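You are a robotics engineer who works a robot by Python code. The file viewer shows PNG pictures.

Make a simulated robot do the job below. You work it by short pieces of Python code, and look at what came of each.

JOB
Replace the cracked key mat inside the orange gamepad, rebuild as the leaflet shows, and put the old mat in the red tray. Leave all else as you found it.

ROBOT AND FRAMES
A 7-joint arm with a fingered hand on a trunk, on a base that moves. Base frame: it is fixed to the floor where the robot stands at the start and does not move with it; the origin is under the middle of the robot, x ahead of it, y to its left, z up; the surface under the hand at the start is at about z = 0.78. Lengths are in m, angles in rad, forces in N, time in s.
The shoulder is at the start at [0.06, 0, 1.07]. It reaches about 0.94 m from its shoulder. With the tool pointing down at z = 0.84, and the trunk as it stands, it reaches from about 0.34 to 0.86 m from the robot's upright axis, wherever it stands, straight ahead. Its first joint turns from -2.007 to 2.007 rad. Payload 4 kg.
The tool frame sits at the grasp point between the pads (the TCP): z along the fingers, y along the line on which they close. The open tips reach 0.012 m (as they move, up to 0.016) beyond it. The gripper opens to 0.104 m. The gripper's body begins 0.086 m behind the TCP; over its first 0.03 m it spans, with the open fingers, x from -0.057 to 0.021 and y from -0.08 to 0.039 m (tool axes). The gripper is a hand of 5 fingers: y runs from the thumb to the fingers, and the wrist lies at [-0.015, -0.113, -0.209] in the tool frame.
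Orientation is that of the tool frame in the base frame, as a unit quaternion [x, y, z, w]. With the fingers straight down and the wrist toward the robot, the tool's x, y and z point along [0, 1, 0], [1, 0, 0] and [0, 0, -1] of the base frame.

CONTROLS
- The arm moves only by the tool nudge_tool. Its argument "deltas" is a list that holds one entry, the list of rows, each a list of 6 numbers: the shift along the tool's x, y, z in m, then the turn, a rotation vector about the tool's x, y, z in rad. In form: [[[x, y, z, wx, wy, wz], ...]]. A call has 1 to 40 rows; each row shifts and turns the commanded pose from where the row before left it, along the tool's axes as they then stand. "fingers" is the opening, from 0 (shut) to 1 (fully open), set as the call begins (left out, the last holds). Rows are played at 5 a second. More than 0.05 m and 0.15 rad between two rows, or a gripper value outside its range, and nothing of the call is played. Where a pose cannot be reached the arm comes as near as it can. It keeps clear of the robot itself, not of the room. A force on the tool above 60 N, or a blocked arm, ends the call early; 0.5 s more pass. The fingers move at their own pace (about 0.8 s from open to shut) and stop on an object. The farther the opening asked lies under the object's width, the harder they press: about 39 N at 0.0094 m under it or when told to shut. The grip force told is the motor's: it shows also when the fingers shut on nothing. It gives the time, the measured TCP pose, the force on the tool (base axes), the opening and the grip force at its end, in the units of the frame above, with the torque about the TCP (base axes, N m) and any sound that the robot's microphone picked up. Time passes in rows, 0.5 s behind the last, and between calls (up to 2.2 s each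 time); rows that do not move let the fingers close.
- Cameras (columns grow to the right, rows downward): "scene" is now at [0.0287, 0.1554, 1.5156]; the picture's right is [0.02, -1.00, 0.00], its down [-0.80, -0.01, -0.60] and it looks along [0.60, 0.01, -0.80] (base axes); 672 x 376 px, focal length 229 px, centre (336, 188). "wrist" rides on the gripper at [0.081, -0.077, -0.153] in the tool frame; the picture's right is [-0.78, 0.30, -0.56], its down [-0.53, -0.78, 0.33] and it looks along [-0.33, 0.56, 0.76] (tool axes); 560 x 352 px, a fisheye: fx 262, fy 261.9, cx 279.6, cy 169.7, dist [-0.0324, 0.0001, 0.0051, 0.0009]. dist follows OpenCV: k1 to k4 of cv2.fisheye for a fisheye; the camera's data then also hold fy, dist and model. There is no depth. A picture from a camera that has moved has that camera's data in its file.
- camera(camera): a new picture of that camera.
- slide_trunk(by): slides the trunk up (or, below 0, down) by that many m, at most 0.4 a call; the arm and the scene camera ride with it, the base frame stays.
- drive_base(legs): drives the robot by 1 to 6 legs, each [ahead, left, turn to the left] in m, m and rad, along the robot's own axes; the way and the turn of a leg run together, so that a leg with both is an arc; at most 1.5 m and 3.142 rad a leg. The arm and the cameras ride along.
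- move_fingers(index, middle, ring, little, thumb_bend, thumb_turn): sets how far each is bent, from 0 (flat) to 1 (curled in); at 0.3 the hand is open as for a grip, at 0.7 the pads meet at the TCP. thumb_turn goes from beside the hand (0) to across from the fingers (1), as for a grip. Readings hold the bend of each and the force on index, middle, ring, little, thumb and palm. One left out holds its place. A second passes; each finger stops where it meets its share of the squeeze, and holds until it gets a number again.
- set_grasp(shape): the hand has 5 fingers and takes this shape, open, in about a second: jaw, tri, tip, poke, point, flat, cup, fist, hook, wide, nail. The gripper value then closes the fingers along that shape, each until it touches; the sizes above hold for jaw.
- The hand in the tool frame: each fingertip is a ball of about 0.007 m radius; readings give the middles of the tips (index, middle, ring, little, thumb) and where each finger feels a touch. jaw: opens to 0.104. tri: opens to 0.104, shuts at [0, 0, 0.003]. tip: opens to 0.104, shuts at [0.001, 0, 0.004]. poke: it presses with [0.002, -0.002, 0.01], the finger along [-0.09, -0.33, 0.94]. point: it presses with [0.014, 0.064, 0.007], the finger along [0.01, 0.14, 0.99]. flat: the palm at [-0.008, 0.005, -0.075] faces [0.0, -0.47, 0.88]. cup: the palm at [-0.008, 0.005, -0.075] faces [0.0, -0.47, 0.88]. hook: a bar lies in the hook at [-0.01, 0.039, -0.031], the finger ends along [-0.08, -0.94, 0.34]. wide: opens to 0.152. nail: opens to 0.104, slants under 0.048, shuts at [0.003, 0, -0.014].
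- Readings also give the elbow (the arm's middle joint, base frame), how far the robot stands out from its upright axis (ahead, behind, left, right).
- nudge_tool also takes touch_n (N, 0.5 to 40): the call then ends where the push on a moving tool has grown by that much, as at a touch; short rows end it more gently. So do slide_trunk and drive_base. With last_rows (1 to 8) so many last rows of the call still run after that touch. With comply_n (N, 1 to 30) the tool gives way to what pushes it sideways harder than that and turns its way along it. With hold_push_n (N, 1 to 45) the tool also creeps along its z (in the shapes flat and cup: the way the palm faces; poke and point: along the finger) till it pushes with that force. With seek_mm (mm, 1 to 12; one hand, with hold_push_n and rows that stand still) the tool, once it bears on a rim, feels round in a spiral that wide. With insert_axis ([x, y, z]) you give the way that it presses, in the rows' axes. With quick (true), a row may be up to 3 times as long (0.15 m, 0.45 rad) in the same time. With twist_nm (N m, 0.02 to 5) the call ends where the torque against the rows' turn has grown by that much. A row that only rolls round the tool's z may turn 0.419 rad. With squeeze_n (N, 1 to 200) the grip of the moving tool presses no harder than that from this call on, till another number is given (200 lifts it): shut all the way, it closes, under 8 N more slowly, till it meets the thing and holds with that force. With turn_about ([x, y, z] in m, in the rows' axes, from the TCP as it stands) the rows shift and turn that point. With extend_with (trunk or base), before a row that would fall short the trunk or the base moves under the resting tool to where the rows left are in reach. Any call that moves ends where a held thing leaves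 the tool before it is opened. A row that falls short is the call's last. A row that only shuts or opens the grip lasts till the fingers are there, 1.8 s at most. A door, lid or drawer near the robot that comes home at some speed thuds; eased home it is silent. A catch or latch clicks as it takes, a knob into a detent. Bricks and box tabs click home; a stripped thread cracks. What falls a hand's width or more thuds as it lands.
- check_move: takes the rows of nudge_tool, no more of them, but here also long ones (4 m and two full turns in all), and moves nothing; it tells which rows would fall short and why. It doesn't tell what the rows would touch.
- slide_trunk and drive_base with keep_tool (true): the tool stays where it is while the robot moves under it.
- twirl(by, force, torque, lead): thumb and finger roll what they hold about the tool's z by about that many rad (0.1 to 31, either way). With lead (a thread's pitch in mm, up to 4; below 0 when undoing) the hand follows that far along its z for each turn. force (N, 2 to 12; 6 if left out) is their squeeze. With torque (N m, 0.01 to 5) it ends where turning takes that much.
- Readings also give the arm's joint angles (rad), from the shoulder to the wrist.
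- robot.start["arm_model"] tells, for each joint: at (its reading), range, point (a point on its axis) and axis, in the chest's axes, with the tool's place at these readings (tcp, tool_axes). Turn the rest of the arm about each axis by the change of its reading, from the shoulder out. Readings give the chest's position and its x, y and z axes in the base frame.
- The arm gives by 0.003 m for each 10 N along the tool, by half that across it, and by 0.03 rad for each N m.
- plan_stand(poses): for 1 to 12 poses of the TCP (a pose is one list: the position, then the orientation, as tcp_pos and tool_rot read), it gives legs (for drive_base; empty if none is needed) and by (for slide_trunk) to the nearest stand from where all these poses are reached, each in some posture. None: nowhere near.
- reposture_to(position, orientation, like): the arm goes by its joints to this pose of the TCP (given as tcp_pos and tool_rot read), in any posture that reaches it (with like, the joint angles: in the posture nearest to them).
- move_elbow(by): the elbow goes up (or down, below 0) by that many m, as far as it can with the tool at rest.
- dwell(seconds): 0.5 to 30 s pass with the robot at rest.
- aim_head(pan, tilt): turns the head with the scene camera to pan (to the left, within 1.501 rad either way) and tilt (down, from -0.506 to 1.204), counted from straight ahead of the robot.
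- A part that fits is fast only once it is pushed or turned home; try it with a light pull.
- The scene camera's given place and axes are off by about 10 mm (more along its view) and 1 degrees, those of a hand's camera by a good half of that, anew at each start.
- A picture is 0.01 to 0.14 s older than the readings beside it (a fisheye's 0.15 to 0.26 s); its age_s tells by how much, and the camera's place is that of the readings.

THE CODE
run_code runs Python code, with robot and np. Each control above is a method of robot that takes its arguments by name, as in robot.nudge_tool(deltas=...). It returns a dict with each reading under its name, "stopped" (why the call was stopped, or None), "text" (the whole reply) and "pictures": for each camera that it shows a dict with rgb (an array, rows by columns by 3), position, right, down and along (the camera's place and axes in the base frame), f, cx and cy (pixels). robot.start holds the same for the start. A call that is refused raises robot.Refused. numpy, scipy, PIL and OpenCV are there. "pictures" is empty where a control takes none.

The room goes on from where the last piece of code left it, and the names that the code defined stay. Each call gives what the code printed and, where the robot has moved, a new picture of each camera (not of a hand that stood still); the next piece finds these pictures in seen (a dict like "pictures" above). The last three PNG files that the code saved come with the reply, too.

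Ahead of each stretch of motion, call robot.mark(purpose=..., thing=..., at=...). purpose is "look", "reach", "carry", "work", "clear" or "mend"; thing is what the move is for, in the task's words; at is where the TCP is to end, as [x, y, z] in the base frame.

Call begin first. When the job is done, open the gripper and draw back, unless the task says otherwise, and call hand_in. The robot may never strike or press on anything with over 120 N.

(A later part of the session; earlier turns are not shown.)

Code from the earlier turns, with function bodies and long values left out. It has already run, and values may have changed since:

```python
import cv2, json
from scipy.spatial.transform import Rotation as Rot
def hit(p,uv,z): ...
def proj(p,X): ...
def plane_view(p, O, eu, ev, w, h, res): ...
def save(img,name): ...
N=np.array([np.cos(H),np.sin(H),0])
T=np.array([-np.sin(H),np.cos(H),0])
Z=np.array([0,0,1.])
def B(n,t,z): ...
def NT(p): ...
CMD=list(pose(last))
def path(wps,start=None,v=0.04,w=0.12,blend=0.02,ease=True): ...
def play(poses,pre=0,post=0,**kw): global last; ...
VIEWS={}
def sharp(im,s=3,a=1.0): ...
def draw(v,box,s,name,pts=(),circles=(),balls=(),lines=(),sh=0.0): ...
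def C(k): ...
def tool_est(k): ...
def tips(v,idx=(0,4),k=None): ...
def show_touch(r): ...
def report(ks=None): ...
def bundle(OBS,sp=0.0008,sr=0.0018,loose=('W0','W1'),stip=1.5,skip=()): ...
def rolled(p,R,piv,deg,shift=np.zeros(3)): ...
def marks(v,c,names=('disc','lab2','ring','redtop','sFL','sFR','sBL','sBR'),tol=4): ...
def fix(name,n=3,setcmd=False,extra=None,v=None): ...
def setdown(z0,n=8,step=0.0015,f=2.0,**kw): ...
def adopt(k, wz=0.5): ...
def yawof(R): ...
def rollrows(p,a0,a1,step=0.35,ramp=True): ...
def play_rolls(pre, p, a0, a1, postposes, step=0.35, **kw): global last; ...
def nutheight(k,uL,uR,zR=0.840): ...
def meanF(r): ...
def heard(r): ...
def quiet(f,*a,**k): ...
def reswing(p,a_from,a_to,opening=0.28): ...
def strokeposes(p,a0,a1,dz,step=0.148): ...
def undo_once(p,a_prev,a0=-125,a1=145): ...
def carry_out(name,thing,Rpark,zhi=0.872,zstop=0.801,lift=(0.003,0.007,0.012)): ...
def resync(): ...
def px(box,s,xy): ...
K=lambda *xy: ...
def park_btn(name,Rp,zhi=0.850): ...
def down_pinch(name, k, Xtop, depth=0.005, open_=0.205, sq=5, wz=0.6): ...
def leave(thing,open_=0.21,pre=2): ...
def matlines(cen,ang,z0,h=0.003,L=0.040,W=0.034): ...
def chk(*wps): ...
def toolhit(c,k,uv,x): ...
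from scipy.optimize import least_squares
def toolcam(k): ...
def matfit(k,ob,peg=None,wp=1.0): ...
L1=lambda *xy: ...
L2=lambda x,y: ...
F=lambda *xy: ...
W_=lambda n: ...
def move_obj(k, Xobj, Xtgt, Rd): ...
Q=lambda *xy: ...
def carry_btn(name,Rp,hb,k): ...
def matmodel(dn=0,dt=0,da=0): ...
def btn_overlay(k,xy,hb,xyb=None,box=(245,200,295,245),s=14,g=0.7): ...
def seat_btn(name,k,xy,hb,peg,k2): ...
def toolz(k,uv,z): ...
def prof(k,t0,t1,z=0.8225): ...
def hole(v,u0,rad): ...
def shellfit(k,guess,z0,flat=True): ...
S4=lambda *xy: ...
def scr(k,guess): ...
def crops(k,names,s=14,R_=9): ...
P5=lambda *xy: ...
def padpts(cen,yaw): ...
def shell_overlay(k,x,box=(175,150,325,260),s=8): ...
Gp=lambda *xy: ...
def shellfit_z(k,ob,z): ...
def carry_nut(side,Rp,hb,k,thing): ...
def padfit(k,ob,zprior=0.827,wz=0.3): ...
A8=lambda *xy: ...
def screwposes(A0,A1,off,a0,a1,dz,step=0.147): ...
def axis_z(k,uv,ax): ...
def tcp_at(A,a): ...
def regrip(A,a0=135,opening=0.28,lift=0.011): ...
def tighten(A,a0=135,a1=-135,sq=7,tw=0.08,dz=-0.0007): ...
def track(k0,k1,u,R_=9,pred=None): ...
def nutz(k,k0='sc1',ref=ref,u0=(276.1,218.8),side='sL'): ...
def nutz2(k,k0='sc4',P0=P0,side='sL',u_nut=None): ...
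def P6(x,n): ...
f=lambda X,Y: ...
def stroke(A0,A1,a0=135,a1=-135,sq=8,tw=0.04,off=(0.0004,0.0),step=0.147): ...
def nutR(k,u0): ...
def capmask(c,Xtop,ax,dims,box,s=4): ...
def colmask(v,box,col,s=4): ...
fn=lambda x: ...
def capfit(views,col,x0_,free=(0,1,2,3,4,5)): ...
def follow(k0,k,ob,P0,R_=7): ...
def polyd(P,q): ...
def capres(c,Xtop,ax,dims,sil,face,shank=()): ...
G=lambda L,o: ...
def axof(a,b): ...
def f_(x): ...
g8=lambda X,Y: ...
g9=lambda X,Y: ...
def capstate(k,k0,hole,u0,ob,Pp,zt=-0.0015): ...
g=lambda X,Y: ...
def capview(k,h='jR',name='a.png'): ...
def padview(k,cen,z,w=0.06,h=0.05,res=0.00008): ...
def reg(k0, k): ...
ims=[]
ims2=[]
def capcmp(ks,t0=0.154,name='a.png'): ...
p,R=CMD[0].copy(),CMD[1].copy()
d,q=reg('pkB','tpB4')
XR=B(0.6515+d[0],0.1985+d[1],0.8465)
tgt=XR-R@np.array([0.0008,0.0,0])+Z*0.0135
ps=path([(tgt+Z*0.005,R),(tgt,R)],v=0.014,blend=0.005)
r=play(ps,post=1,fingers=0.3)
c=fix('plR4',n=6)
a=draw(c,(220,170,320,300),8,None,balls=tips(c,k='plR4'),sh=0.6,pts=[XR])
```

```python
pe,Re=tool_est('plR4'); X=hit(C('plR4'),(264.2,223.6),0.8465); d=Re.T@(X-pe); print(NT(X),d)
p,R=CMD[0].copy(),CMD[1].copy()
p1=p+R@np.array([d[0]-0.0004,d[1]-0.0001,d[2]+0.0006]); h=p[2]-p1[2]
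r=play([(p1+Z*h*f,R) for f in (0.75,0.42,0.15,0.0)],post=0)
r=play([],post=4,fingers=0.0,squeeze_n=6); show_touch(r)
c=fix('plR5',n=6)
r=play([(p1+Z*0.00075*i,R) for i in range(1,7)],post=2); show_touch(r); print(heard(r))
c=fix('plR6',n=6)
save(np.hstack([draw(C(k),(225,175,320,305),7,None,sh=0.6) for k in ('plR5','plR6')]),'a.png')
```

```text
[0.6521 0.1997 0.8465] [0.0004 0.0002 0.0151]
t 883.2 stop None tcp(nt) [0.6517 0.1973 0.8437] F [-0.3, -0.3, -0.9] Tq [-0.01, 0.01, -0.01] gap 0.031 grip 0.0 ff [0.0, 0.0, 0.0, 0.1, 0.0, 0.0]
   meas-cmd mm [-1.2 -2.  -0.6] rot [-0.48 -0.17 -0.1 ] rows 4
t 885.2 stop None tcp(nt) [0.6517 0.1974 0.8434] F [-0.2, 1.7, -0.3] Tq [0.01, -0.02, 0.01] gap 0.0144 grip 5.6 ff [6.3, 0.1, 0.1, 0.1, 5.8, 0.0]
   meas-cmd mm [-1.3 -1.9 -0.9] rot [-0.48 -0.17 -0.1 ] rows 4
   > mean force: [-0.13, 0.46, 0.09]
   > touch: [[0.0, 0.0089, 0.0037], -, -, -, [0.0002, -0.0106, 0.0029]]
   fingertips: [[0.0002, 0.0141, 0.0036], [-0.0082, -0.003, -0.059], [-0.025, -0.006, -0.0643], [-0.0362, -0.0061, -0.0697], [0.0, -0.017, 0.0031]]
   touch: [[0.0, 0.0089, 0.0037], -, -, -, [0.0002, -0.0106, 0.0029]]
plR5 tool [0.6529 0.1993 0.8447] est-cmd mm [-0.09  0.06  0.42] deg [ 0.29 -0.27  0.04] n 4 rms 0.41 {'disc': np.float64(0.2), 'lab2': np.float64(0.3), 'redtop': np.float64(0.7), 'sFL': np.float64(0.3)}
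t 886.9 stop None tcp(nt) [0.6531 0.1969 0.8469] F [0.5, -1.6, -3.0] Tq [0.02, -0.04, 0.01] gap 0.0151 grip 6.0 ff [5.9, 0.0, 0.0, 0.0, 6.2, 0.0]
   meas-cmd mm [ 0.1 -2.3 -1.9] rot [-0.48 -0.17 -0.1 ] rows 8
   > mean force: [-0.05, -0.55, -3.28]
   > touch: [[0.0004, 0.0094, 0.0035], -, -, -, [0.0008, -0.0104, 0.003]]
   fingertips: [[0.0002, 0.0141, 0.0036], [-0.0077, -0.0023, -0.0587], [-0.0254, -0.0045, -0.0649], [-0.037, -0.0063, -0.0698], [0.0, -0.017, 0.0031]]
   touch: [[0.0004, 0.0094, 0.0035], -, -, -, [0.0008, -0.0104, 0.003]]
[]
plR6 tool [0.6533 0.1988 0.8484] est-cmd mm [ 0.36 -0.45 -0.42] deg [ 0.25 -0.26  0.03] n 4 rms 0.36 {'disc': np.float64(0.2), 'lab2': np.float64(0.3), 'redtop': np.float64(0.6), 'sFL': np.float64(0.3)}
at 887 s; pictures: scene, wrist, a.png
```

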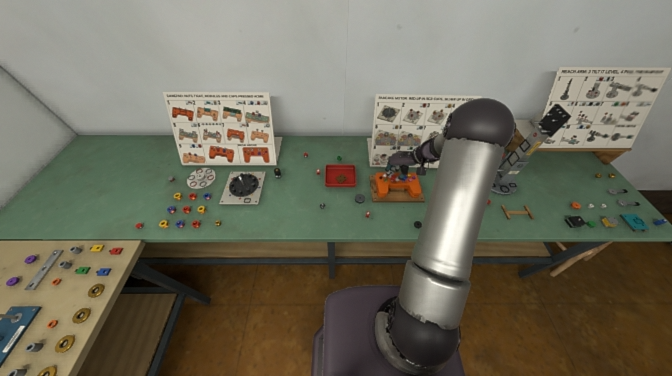

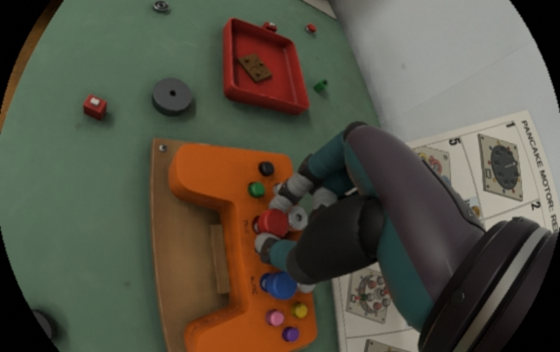

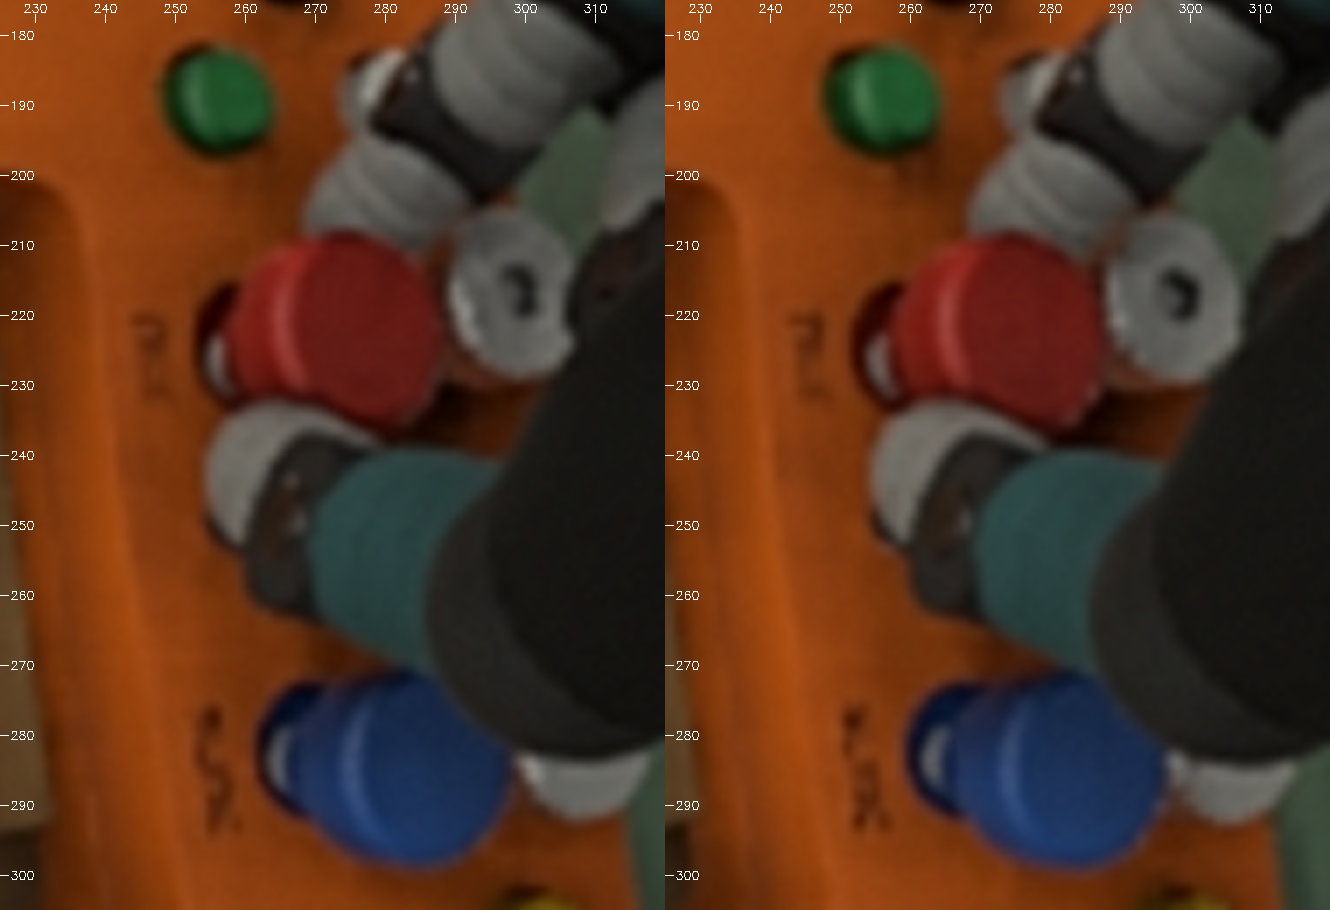

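```python
ks=['pkB','pkB2','pkB4','pkB5','pkB7','pkB8','tpB','tpB3','tpB4']
def capcmp2(ks,name='a.png'):
    rows=[[],[]]
    for k in ks:
        d,q=reg('pkB',k); print(k,(d*1000).round(2),round(q,2),end='; ')
        for L,t0 in ((rows[0],0.154),(rows[1],0.198)):
            im=padview(k,(0.648+d[0],t0+d[1]),0.8463,0.028,0.044,0.00014); im=np.ascontiguousarray((255*(sharp(im,6,0.8)/255.)**0.65).astype(np.uint8))
            cx,cy=im.shape[1]//2,im.shape[0]//2-int(0.004/0.00014); cv2.circle(im,(cx,cy),int(0.0105/0.00014),(255,255,0),1); cv2.putText(im,k,(4,16),0,0.5,(255,255,255),1); L.append(im)
    save(np.vstack([np.hstack(rows[0]),np.hstack(rows[1])]),name)
capcmp2(ks)
```

```text
pkB [-0.05  0.05] 0.94; pkB2 [-0.05  0.15] 0.88; pkB4 [ 0.05 -0.25] 0.82; pkB5 [0.05 0.05] 0.87; pkB7 [-0.15  0.35] 0.87; pkB8 [0.05 0.25] 0.86; tpB [1.05 1.25] 0.85; tpB3 [0.85 1.05] 0.86; tpB4 [0.75 1.05] 0.83;
at 887 s; pictures: a.png
```

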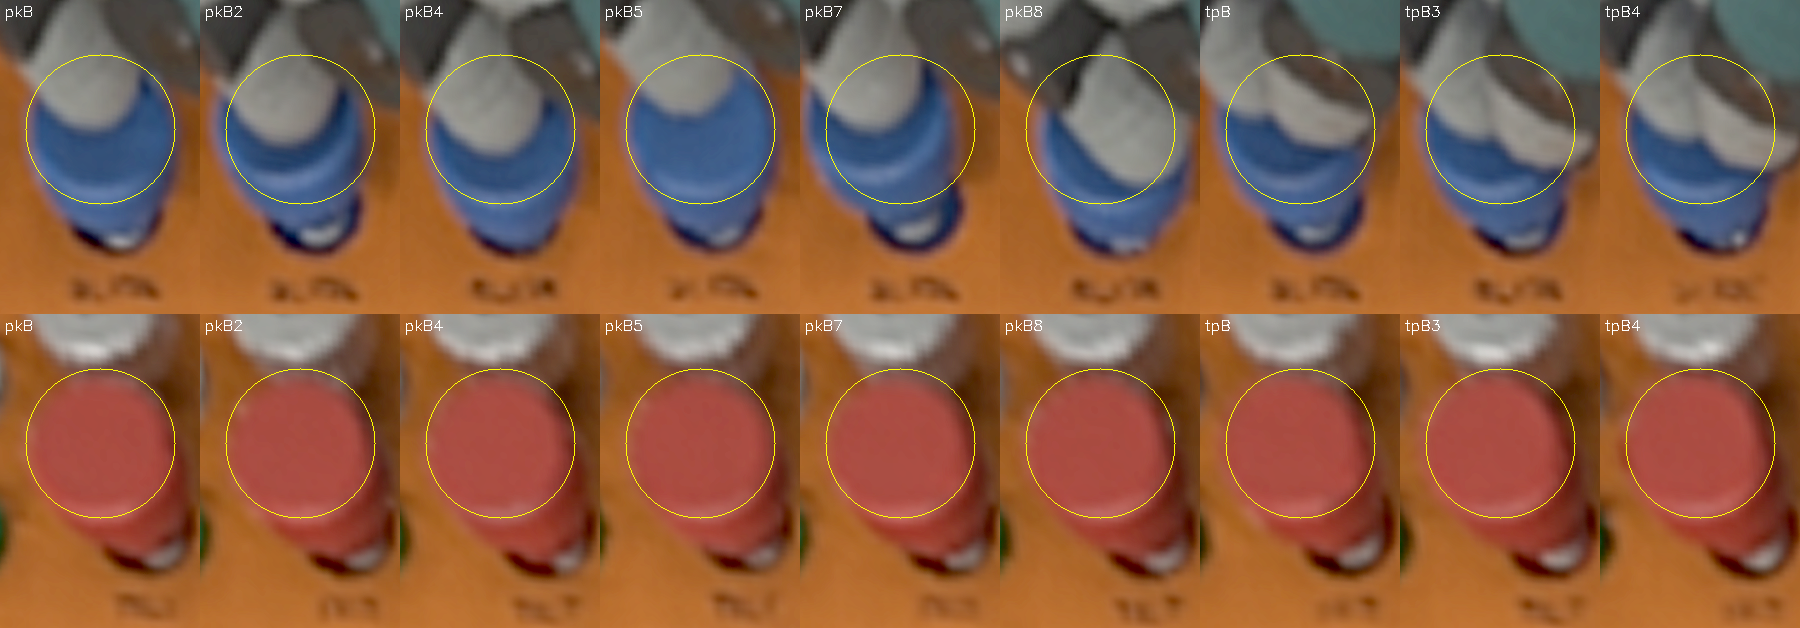

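```python
ims=[]
for k in ['openA','preK','matIn','ovW','inG','padB']:
    if k not in VIEWS: continue
    c=C(k); u=proj(c,B(0.652,0.154,0.817)); u2=proj(c,B(0.652,0.198,0.817)); print(k,VIEWS[k]['read']['time'],u.round(),u2.round(),NT(c['position']))
    m=(u+u2)/2; a=draw(c,(m[0]-55,m[1]-50,m[0]+55,m[1]+50),5.5,None,sh=0.8); ims.append((255*(a/255.)**0.7).astype(np.uint8)[:548,:602])
save(np.vstack([np.hstack(ims[:3]),np.hstack(ims[3:6])]),'a.png')
```

```text
openA 378.2 [181. 188.] [139. 159.] [0.5711 0.1683 1.0275]
preK 388.1 [316. 280.] [282. 264.] [0.5907 0.3226 1.0146]
matIn 473.2 [274. 350.] [256. 308.] [0.5659 0.265  1.0039]
ovW 481.4 [295. 307.] [262. 269.] [0.5741 0.2641 0.9883]
inG 495.2 [302. 308.] [283. 258.] [0.5405 0.2311 0.9809]
padB 514.4 [180. 176.] [138. 147.] [0.5646 0.1631 1.0235]
at 887 s; pictures: a.png
```

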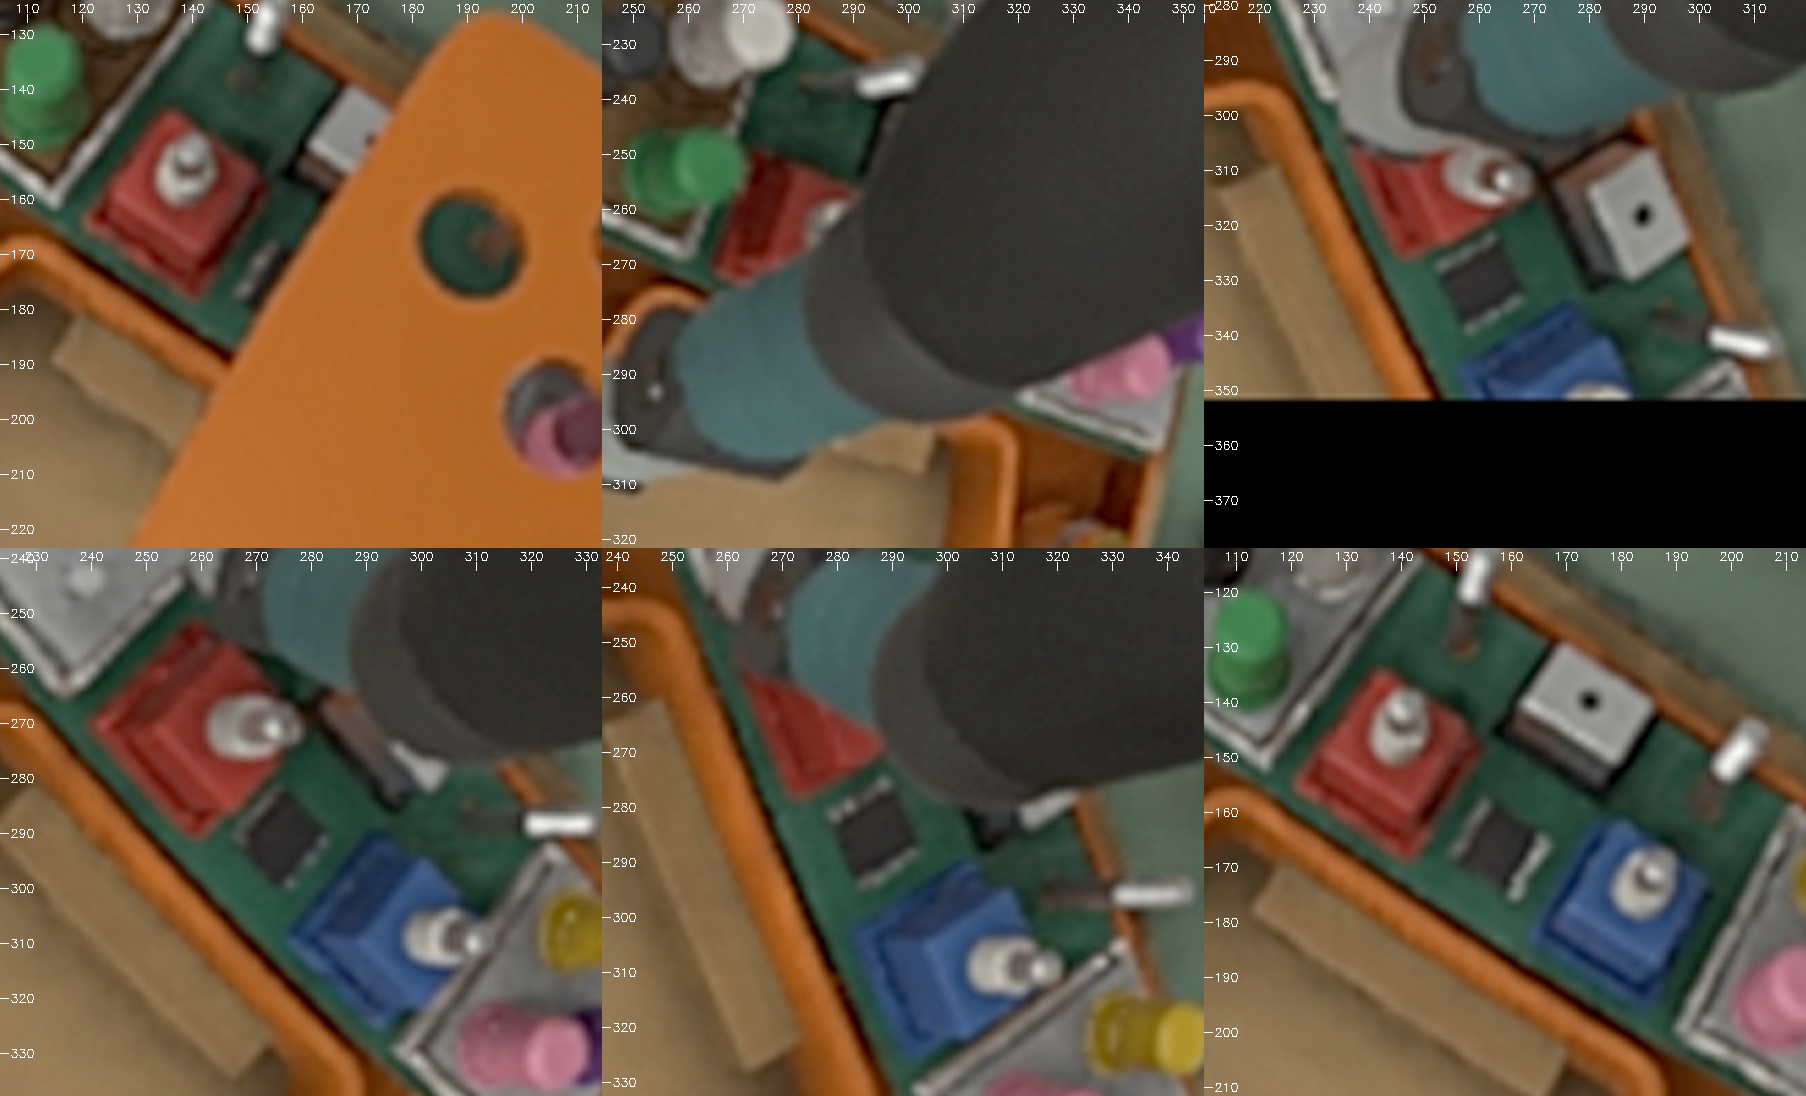

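```python
ims=[draw(C(k),(160,95,330,345),3.5,None) for k in ('plB3','plB4','plR5')]
save(np.hstack(ims),'a.png')
```

```text
at 887 s; pictures: a.png
```

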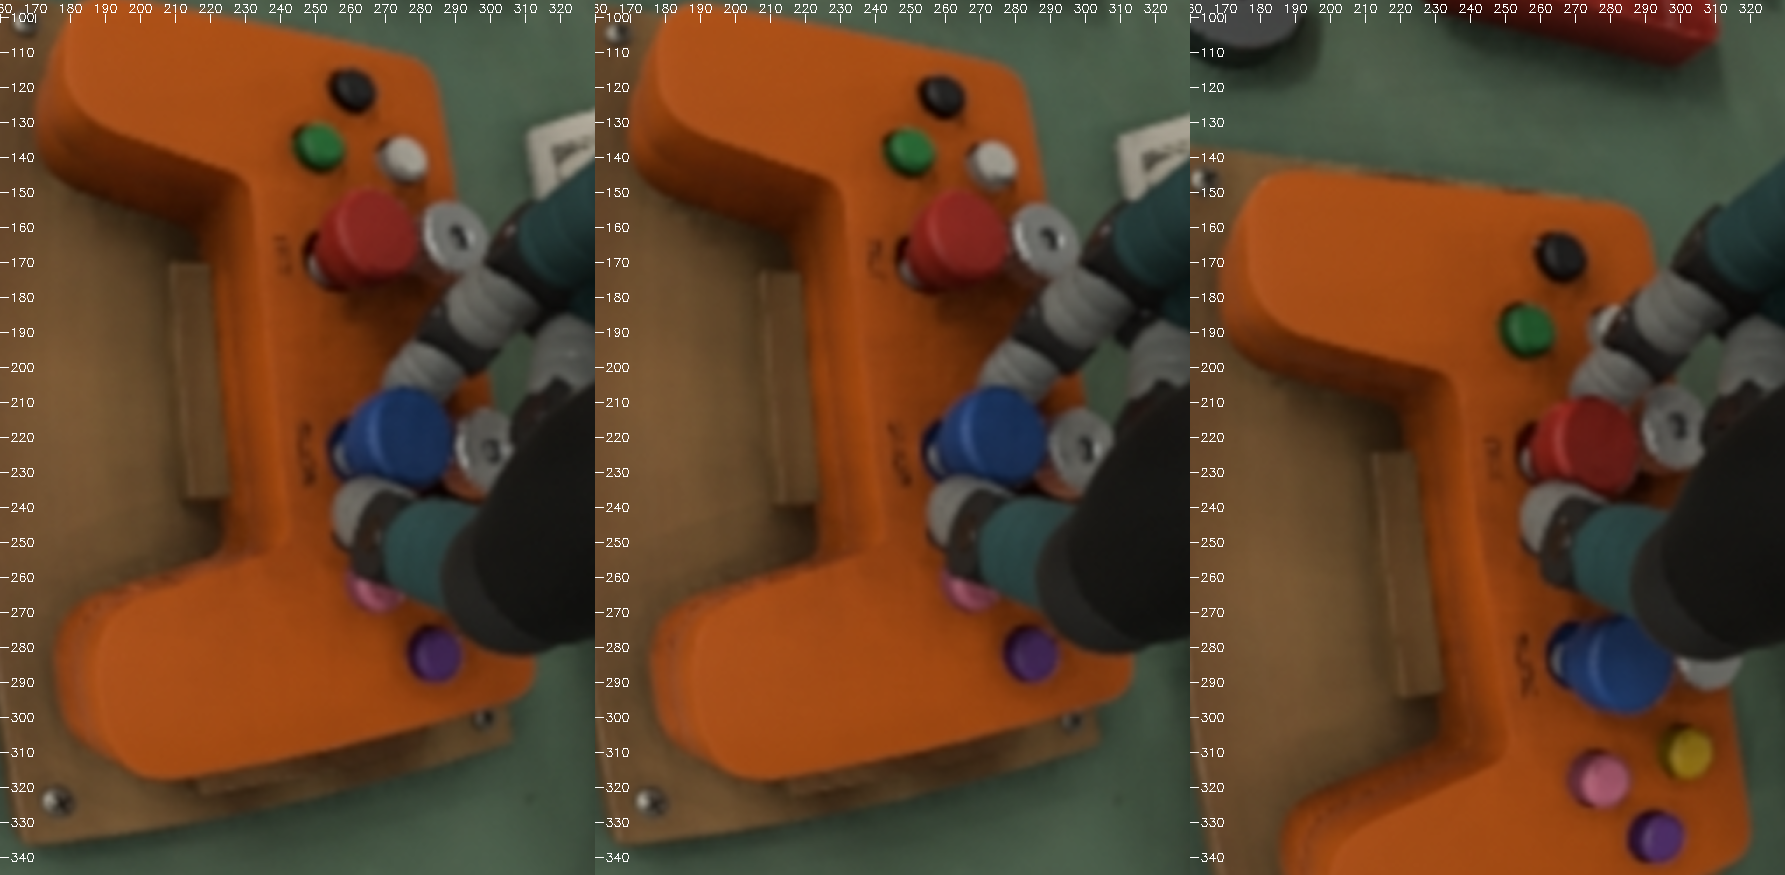

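```python
def rise(k0,k1):
    c0,c1=C(k0),C(k1)
    d,_=reg('pkB',k0); o=N*d[0]+T*d[1]
    F={'lblL':(0.6385,0.198,0.8274),'lblR':(0.6385,0.154,0.8274),'inL':(0.632,0.2195,0.8274),'inR':(0.632,0.1325,0.8274),'nL':(0.677,0.2015,0.8408),'nR':(0.677,0.1512,0.8408),
       'gL':(0.585,0.2585,0.826),'gL2':(0.588,0.229,0.826),'gR':(0.585,0.095,0.826),'gR2':(0.588,0.124,0.826),'bL':(0.685,0.2555,0.827),'bR':(0.686,0.097,0.827)}
    X0={n:B(*x)+o for n,x in F.items()}; ob={}
    for n,X in X0.items():
        u=proj(c0,X)
        if 12<u[1]<338 and not (n=='nR' and 'R' in k0[2:3]) : ob[n]=track(k0,k1,u,R_=8,pred=u)
    cen=B(0.655,0.176,0.827)
    mv=lambda x,X: cen+x[:3]+Rot.from_rotvec(x[3:]).as_matrix()@(X-cen)
    s=least_squares(lambda x: np.concatenate([proj(c1,mv(x,X0[n]))-u for n,u in ob.items()]),np.zeros(6),x_scale=[1e-3]*3+[0.01]*3,loss='soft_l1',f_scale=0.2)
    print(k0,k1,'pad move mm',(NT(s.x[:3])*1000).round(1),'deg',np.degrees(NT(s.x[3:])).round(1),'res',dict(zip(ob,np.linalg.norm(s.fun.reshape(-1,2),axis=1).round(1).tolist())))
    for nm,X in (('red',B(0.652,0.1985,0.8463)+o),('blue',B(0.652,0.154,0.8463)+o),('k',B(0.6622,0.2438,0.8305)+o),('g',B(0.650,0.226,0.8305)+o),('pu',B(0.663,0.1085,0.8305)+o)):
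        u=proj(c0,X)
        if u[1]>340: continue
        u1=track(k0,k1,u,R_=13 if nm in('red','blue') else 6,pred=u); e=u1-proj(c1,mv(s.x,X)); a=proj(c1,mv(s.x,X+Z*0.001))-proj(c1,mv(s.x,X)); b=proj(c1,mv(s.x,X+T*0.001))-proj(c1,mv(s.x,X))
        print('    ',nm,'px',e.round(2),'as rise,t mm',np.linalg.solve(np.c_[a,b],e).round(1))
for a,b in (('plB3','plB4'),('inCB','plB'),('plR5','plR6'),('plR2','plR3')): rise(a,b)
```

```text
plB3 plB4 pad move mm [-0.3  0.8  2.5] deg [-1.6 -0.3 -0.1] res {'lblL': 0.1, 'lblR': 0.1, 'inL': 0.1, 'inR': 0.3, 'nL': 0.0, 'nR': 0.3, 'gL': 0.2, 'gL2': 0.4, 'gR': 0.7, 'gR2': 0.8, 'bL': 0.2, 'bR': 0.4}
     red px [0.04 0.32] as rise,t mm [-0.  -0.3]
     blue px [0.11 0.16] as rise,t mm [ 0.1 -0.1]
     k px [0.12 0.05] as rise,t mm [ 0.2 -0.2]
     g px [-0.05 -0.06] as rise,t mm [-0.1  0.1]
     pu px [-0.24 -0.06] as rise,t mm [-0.3  0.1]
inCB plB pad move mm [-0.3  0.4  1.7] deg [-1.2 -0.5  0.5] res {'lblL': 0.2, 'lblR': 0.4, 'inL': 0.3, 'inR': 0.6, 'nL': 0.3, 'nR': 0.6, 'gL': 1.4, 'gL2': 0.4, 'gR': 1.6, 'gR2': 1.4, 'bL': 0.1, 'bR': 0.1}
     red px [-0.11  0.15] as rise,t mm [-0.2 -0.1]
     blue px [ 0.42 -0.41] as rise,t mm [0.6 0.2]
     k px [ 0.56 -0.52] as rise,t mm [ 1. -0.]
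     g px [ 0.37 -0.65] as rise,t mm [0.7 0.3]
     pu px [0.94 0.31] as rise,t mm [ 1.2 -0.3]
plR5 plR6 pad move mm [-0.1 -0.5  2.4] deg [ 0.7 -0.8 -0.4] res {'lblL': 0.4, 'lblR': 0.4, 'inL': 0.3, 'inR': 0.3, 'nL': 0.4, 'gL': 1.6, 'gL2': 0.4, 'gR2': 0.1, 'bL': 0.1}
     red px [ 0.98 -0.56] as rise,t mm [1.3 0.2]
     blue px [ 1.3  -0.31] as rise,t mm [1.6 0.3]
     k px [ 0.77 -0.47] as rise,t mm [ 1.2 -0. ]
     g px [ 1.1  -0.39] as rise,t mm [ 1.7 -0.1]
     pu px [-0.03 -0.21] as rise,t mm [-0.   0.2]
plR2 plR3 pad move mm [ 0.2 -0.   0. ] deg [-0.  0. -0.] res {'lblL': 0.2, 'lblR': 0.0, 'inL': 0.6, 'inR': 0.2, 'nL': 0.1, 'gL': 0.1, 'gL2': 0.2, 'gR2': 0.3, 'bL': 0.2, 'bR': 0.1}
     red px [0.47 0.11] as rise,t mm [ 0.6 -0.2]
     blue px [0.24 0.42] as rise,t mm [ 0.2 -0.3]
     k px [0.1  0.42] as rise,t mm [ 0.1 -0.4]
     g px [0.23 0.36] as rise,t mm [ 0.3 -0.4]
     pu px [0.11 0.38] as rise,t mm [ 0.1 -0.3]
at 887 s; pictures: none, as the robot has not moved
```

```python
p,R=CMD[0].copy(),CMD[1].copy()
robot.mark(purpose='clear',thing='red cap',at=list(p1+Z*0.02))
r=play([(p-Z*h,R) for h in (0.001,0.0023,0.0036,0.0046,0.0052)],post=1); show_touch(r); print(heard(r))
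c=fix('dnR',n=6)
adopt('dnR',wz=0.5)
p=CMD[0].copy()
d,q=reg('pkB','dnR'); print(d,q); XBl=B(0.652+d[0],0.1543+d[1],0.8465)
robot.mark(purpose='mend',thing='blue cap: light pull to check its module',at=list(XBl))
tgt=XBl-R@np.array([0.0008,0.0,0])+Z*0.0135
ps=[(p,R)]*2+[(p+Z*h,R) for h in (0.003,0.011)]+path([(p+Z*0.021-T*0.003,R),(tgt+Z*0.005+T*0.003,R),(tgt,R)],start=(p+Z*0.011,R),v=0.014,blend=0.005)
r=play(ps,post=1,fingers=0.3); show_touch(r)
c=fix('plB5',n=8)
capcmp2(['pkB','plB2','pkB6','plB5'])
a=draw(c,(220,150,320,290),7,None,balls=tips(c,k='plB5'),sh=0.6,pts=[XBl]); save((255*(a/255.)**0.8).astype(np.uint8),'b.png')
```

```text
t 888.2 stop None tcp(nt) [0.6533 0.1973 0.8419] F [-0.5, 0.9, -1.1] Tq [0.05, 0.0, 0.01] gap 0.0151 grip 6.2 ff [6.6, 0.0, 0.0, 0.0, 6.4, 0.0]
   meas-cmd mm [ 0.3 -2.  -1.7] rot [-0.48 -0.17 -0.1 ] rows 6
   > touch: [[0.0005, 0.0093, 0.0039], -, -, -, [-0.0006, -0.0108, 0.0026]]
   fingertips: [[0.0002, 0.0141, 0.0036], [-0.0077, -0.0023, -0.0587], [-0.0254, -0.0045, -0.0649], [-0.037, -0.0063, -0.0698], [0.0, -0.017, 0.0031]]
   touch: [[0.0005, 0.0093, 0.0039], -, -, -, [-0.0006, -0.0108, 0.0026]]
[]
dnR tool [0.6532 0.1996 0.8441] est-cmd mm [0.26 0.29 0.44] deg [ 0.42 -0.24 -0.01] n 5 rms 0.38 {'disc': np.float64(0.2), 'lab2': np.float64(0.1), 'redtop': np.float64(0.7), 'sFL': np.float64(0.2)}
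[0.0001 0.0005] 0.70810807
t 891.3 stop None tcp(nt) [0.6518 0.1521 0.8585] F [0.4, -0.1, 0.3] Tq [0.02, -0.02, -0.01] gap 0.0331 grip 0.0 ff [0.1, 0.0, 0.1, 0.0, 0.0, 0.0]
   meas-cmd mm [-0.9 -2.3 -1.5] rot [-0.48 -0.17 -0.1 ] rows 11
   fingertips: [[-0.0002, 0.0221, 0.0043], [-0.0081, -0.0034, -0.0486], [-0.0245, -0.0075, -0.0563], [-0.0356, -0.008, -0.0614], [0.0, -0.0232, 0.0034]]
plB5 tool [0.6524 0.1553 0.8609] est-cmd mm [-0.37  0.96  0.85] deg [ 0.44 -0.28  0.09] n 6 rms 0.32 {'disc': np.float64(0.2), 'lab2': np.float64(0.1), 'ring': np.float64(0.2), 'redtop': np.float64(0.7), 'sFL': np.float64(0.2), 'sFR': np.float64(0.2)}
pkB [-0.05  0.05] 0.94; plB2 [-0.05 -0.15] 0.87; pkB6 [0.05 0.35] 0.89; plB5 [0.35 0.35] 0.84;
at 891 s; pictures: scene, wrist, a.png, b.png
```

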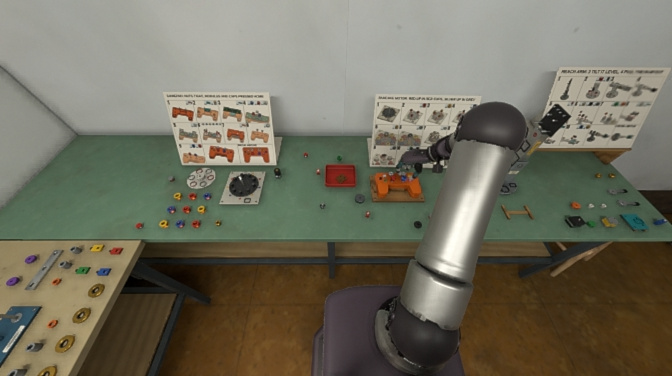

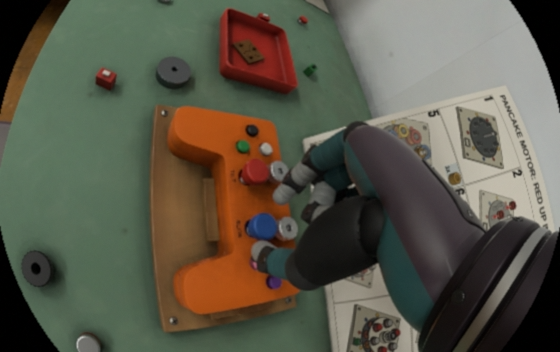

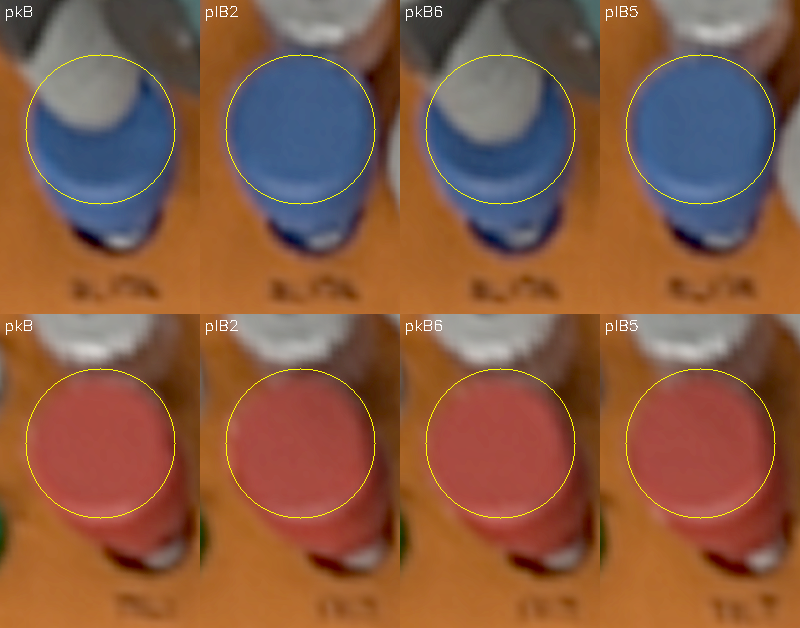

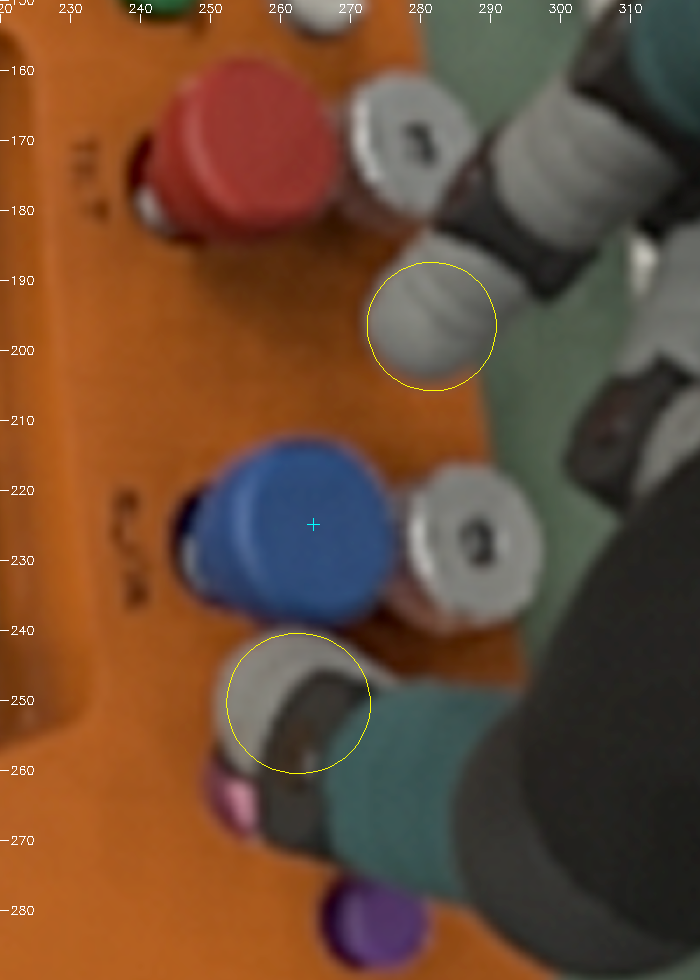

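```python
pe,Re=tool_est('plB5'); X=hit(C('plB5'),(265.2,225.0),0.8463); d=Re.T@(X-pe); print(NT(X),d)
p,R=CMD[0].copy(),CMD[1].copy()
p1=p+R@np.array([d[0]-0.0004,d[1]+0.0002,d[2]-0.0006]); h=p[2]-p1[2]
r=play([(p1+Z*h*f,R) for f in (0.75,0.42,0.15,0.0)],post=0)
r=play([],post=4,fingers=0.0,squeeze_n=6); show_touch(r)
c=fix('plB6',n=8)
r=play([(p1+Z*0.00075*i,R) for i in range(1,5)],post=2); show_touch(r); print(heard(r))
c=fix('plB7',n=8)
rise('plB6','plB7'); rise('plB3','plB6'); rise('dnB','plB6')
save(np.hstack([draw(C(k),(225,110,320,295),6,None,sh=0.6) for k in ('plB6','plB7')]),'a.png')
```

```text
[0.6526 0.1546 0.8463] [-0.0005 -0.0006  0.0145]
t 892.4 stop None tcp(nt) [0.6522 0.1503 0.8454] F [-0.1, 0.2, -0.3] Tq [0.01, -0.04, -0.03] gap 0.0331 grip 0.1 ff [0.1, 0.0, 0.0, 0.0, 0.1, 0.0]
   meas-cmd mm [-1.1 -3.2 -0.7] rot [-0.48 -0.17 -0.1 ] rows 4
t 894.5 stop None tcp(nt) [0.6522 0.1506 0.8453] F [0.0, 0.8, 0.6] Tq [0.0, 0.01, 0.05] gap 0.017 grip 6.4 ff [5.4, 0.0, 0.0, 0.0, 5.4, 0.0]
   meas-cmd mm [-1.1 -3.  -0.8] rot [-0.48 -0.17 -0.1 ] rows 4
   > mean force: [0.05, 0.12, 0.14]
   > touch: [[0.0003, 0.0123, 0.0041], -, -, -, [-0.0003, -0.0094, 0.0033]]
   fingertips: [[0.0002, 0.0176, 0.0046], [-0.008, -0.0034, -0.0568], [-0.0253, -0.0058, -0.0639], [-0.0356, -0.0067, -0.0695], [0.001, -0.0142, 0.0028]]
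   touch: [[0.0003, 0.0123, 0.0041], -, -, -, [-0.0003, -0.0094, 0.0033]]
plB6 tool [0.6531 0.1537 0.8456] est-cmd mm [-0.2   0.2  -0.43] deg [ 0.35 -0.28  0.02] n 5 rms 0.39 {'disc': np.float64(0.3), 'lab2': np.float64(0.1), 'redtop': np.float64(0.7), 'sFL': np.float64(0.2), 'sFR': np.float64(0.3)}
t 895.8 stop None tcp(nt) [0.6529 0.1503 0.8466] F [-1.0, 0.7, -2.4] Tq [-0.02, 0.01, -0.01] gap 0.017 grip 6.5 ff [5.2, 0.0, 0.0, 0.0, 4.9, 0.0]
   meas-cmd mm [-0.4 -3.3 -2.5] rot [-0.48 -0.17 -0.1 ] rows 6
   > mean force: [0.82, 0.35, -2.36]
   > touch: [[0.0009, 0.0121, 0.0038], -, -, -, [-0.0002, -0.0089, 0.0029]]
   fingertips: [[0.0002, 0.0176, 0.0046], [-0.0081, -0.0025, -0.0587], [-0.0254, -0.0047, -0.0656], [-0.0368, -0.0047, -0.071], [-0.0003, -0.0151, 0.0026]]
   touch: [[0.0009, 0.0121, 0.0038], -, -, -, [-0.0002, -0.0089, 0.0029]]
[]
plB7 tool [0.6529 0.1535 0.8473] est-cmd mm [-0.38 -0.04 -1.76] deg [ 0.35 -0.25  0.02] n 5 rms 0.43 {'disc': np.float64(0.3), 'lab2': np.float64(0.1), 'redtop': np.float64(0.8), 'sFL': np.float64(0.3), 'sFR': np.float64(0.3)}
plB6 plB7 pad move mm [-0.1 -0.1  0.2] deg [-0.   0.1 -0. ] res {'lblL': 0.1, 'lblR': 0.5, 'inL': 0.3, 'inR': 0.1, 'nL': 0.3, 'nR': 0.5, 'gL': 0.1, 'gL2': 0.3, 'gR': 0.2, 'gR2': 0.8, 'bL': 0.1, 'bR': 0.1}
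     red px [0.27 0.21] as rise,t mm [ 0.3 -0.3]
     blue px [0.44 0.07] as rise,t mm [ 0.5 -0.1]
     k px [0.05 0.06] as rise,t mm [ 0.1 -0.1]
     g px [ 0.05 -0.06] as rise,t mm [0.1 0. ]
     pu px [0.05 0.02] as rise,t mm [ 0.1 -0. ]
plB3 plB6 pad move mm [0.  0.3 0.9] deg [-0.4 -0.1  0. ] res {'lblL': 0.1, 'lblR': 0.5, 'inL': 0.1, 'inR': 2.7, 'nL': 0.1, 'nR': 1.2, 'gL': 0.1, 'gL2': 0.2, 'gR': 0.3, 'gR2': 0.3, 'bL': 0.2, 'bR': 0.9}
     red px [-0.26  0.14] as rise,t mm [-0.4  0. ]
     blue px [-0.16 -0.54] as rise,t mm [-0.1  0.4]
     k px [-0.26 -0.16] as rise,t mm [-0.4  0.4]
     g px [-0.28 -0.03] as rise,t mm [-0.4  0.2]
     pu px [ 0.46 -1.23] as rise,t mm [0.8 1. ]
dnB plB6 pad move mm [0.4 0.7 0.2] deg [-0.3  0.1  0.2] res {'lblL': 0.1, 'lblR': 0.2, 'inL': 0.3, 'inR': 1.1, 'nL': 0.2, 'nR': 1.1, 'gL': 0.5, 'gL2': 0.2, 'gR': 1.4, 'gR2': 0.5, 'bL': 0.1, 'bR': 0.4}
     red px [-0.12  0.25] as rise,t mm [-0.2 -0.1]
     blue px [ 0.39 -0.71] as rise,t mm [0.6 0.4]
     k px [-0.17 -0.22] as rise,t mm [-0.2  0.4]
     g px [-0.28 -0.09] as rise,t mm [-0.4  0.3]
     pu px [ 0.59 -0.7 ] as rise,t mm [0.9 0.6]
at 896 s; pictures: scene, wrist, a.png
```

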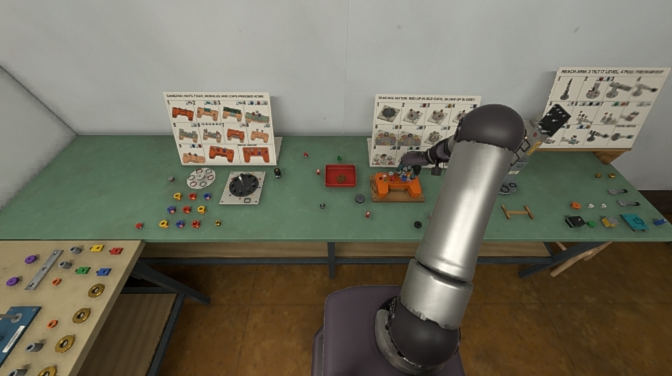

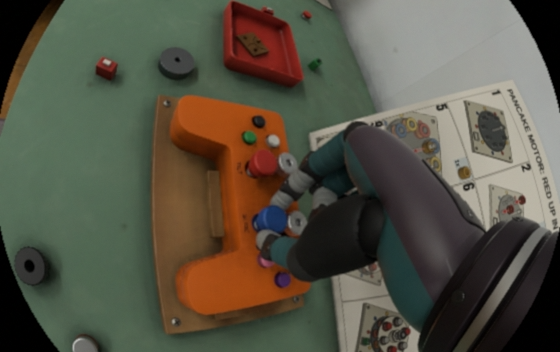

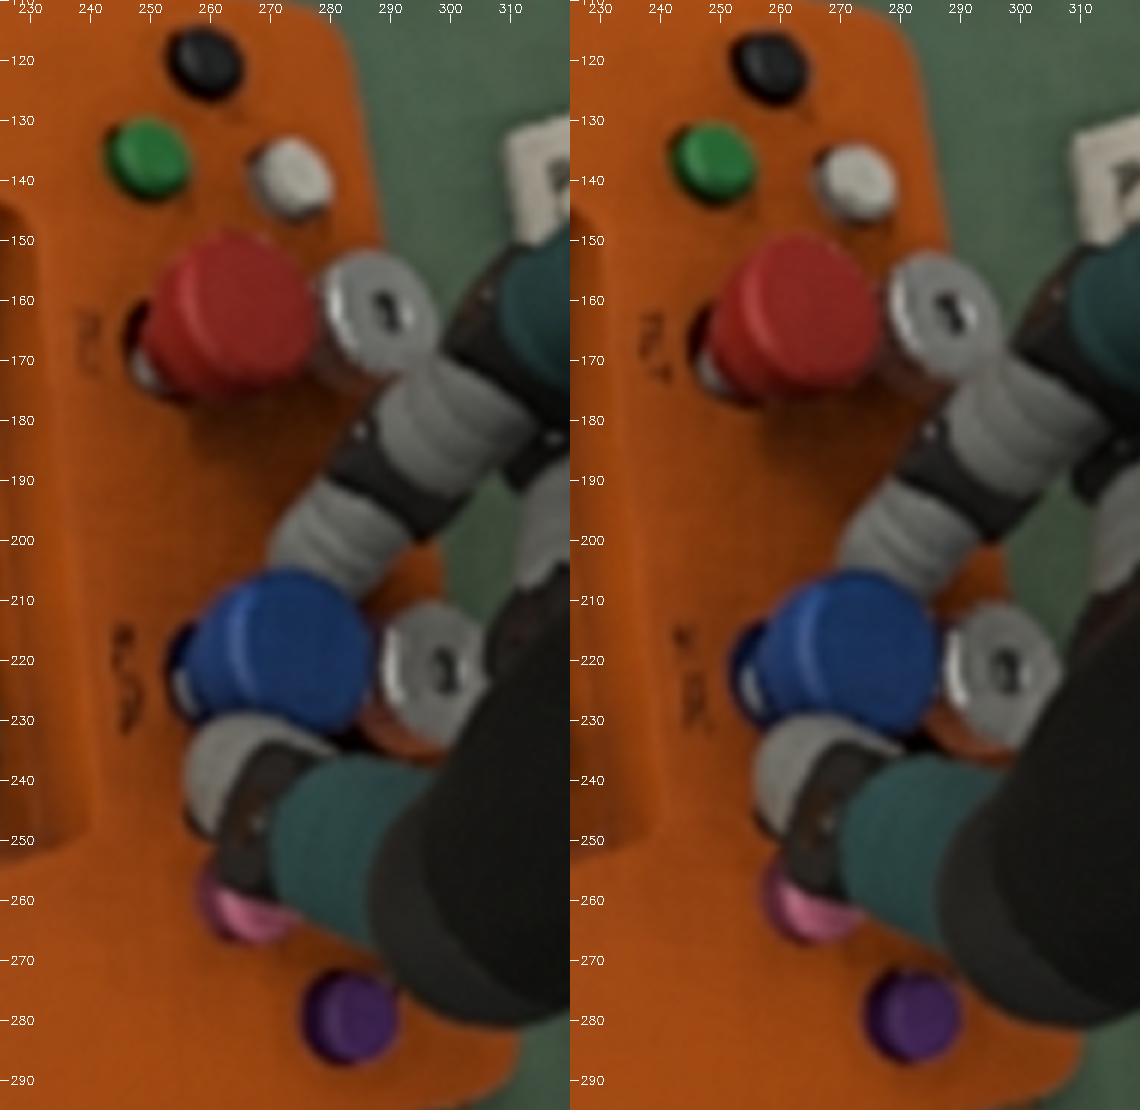

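```python
p,R=CMD[0].copy(),CMD[1].copy()
d,q=reg('pkB','plB7'); print(d,q); XR=B(0.6517+d[0],0.1987+d[1],0.8465)
robot.mark(purpose='mend',thing='red cap: lift the board against the shell to seat the blue module',at=list(XR))
tgt=XR-R@np.array([0.0008,0.0,0])+Z*0.0135
ps=[(p-Z*0.001,R),(p-Z*0.0012,R)]+[(p+Z*h,R) for h in (0.001,0.008)]+path([(p+Z*0.016+T*0.003,R),(tgt+Z*0.005-T*0.003,R),(tgt,R)],start=(p+Z*0.008,R),v=0.014,blend=0.005)
r=play(ps,post=1,fingers=0.3); show_touch(r); print(heard(r))
c=fix('plR7',n=8)
a=draw(c,(220,170,320,305),7,None,balls=tips(c,k='plR7'),sh=0.6,pts=[XR]); save((255*(a/255.)**0.8).astype(np.uint8),'a.png')
rise('plR4','plR7')
```

```text
[0.0001 0.0007] 0.80809426
t 898.9 stop None tcp(nt) [0.6511 0.196  0.8574] F [0.4, -0.6, -0.2] Tq [0.02, 0.0, 0.01] gap 0.0309 grip 0.1 ff [0.1, 0.0, 0.1, 0.0, 0.0, 0.0]
   meas-cmd mm [-1.3 -2.9 -2.6] rot [-0.48 -0.17 -0.1 ] rows 11
   fingertips: [[0.0003, 0.0227, 0.0039], [-0.0087, -0.0027, -0.0475], [-0.0246, -0.0062, -0.0553], [-0.036, -0.0076, -0.0623], [-0.0002, -0.0229, 0.0025]]
[]
plR7 tool [0.6521 0.1972 0.8601] est-cmd mm [-0.38 -1.73  0.13] deg [ 0.35 -0.25 -0.02] n 5 rms 0.53 {'disc': np.float64(0.3), 'lab2': np.float64(0.2), 'redtop': np.float64(1.0), 'sFL': np.float64(0.2)}
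plR4 plR7 pad move mm [-0.6 -0.4 -0.2] deg [-0.1 -0.3 -0.3] res {'lblL': 0.6, 'lblR': 0.2, 'inL': 0.4, 'inR': 0.5, 'nL': 0.1, 'gL': 0.2, 'gL2': 0.1, 'gR2': 0.3, 'bL': 0.2, 'bR': 0.1}
     red px [0.05 0.61] as rise,t mm [-0.  -0.5]
     blue px [0.89 1.08] as rise,t mm [ 1.  -0.8]
     k px [-0.52  0.46] as rise,t mm [-0.9 -0.1]
     g px [-0.53  0.97] as rise,t mm [-1.  -0.5]
     pu px [0.53 0.47] as rise,t mm [ 0.7 -0.3]
at 899 s; pictures: scene, wrist, a.png
```

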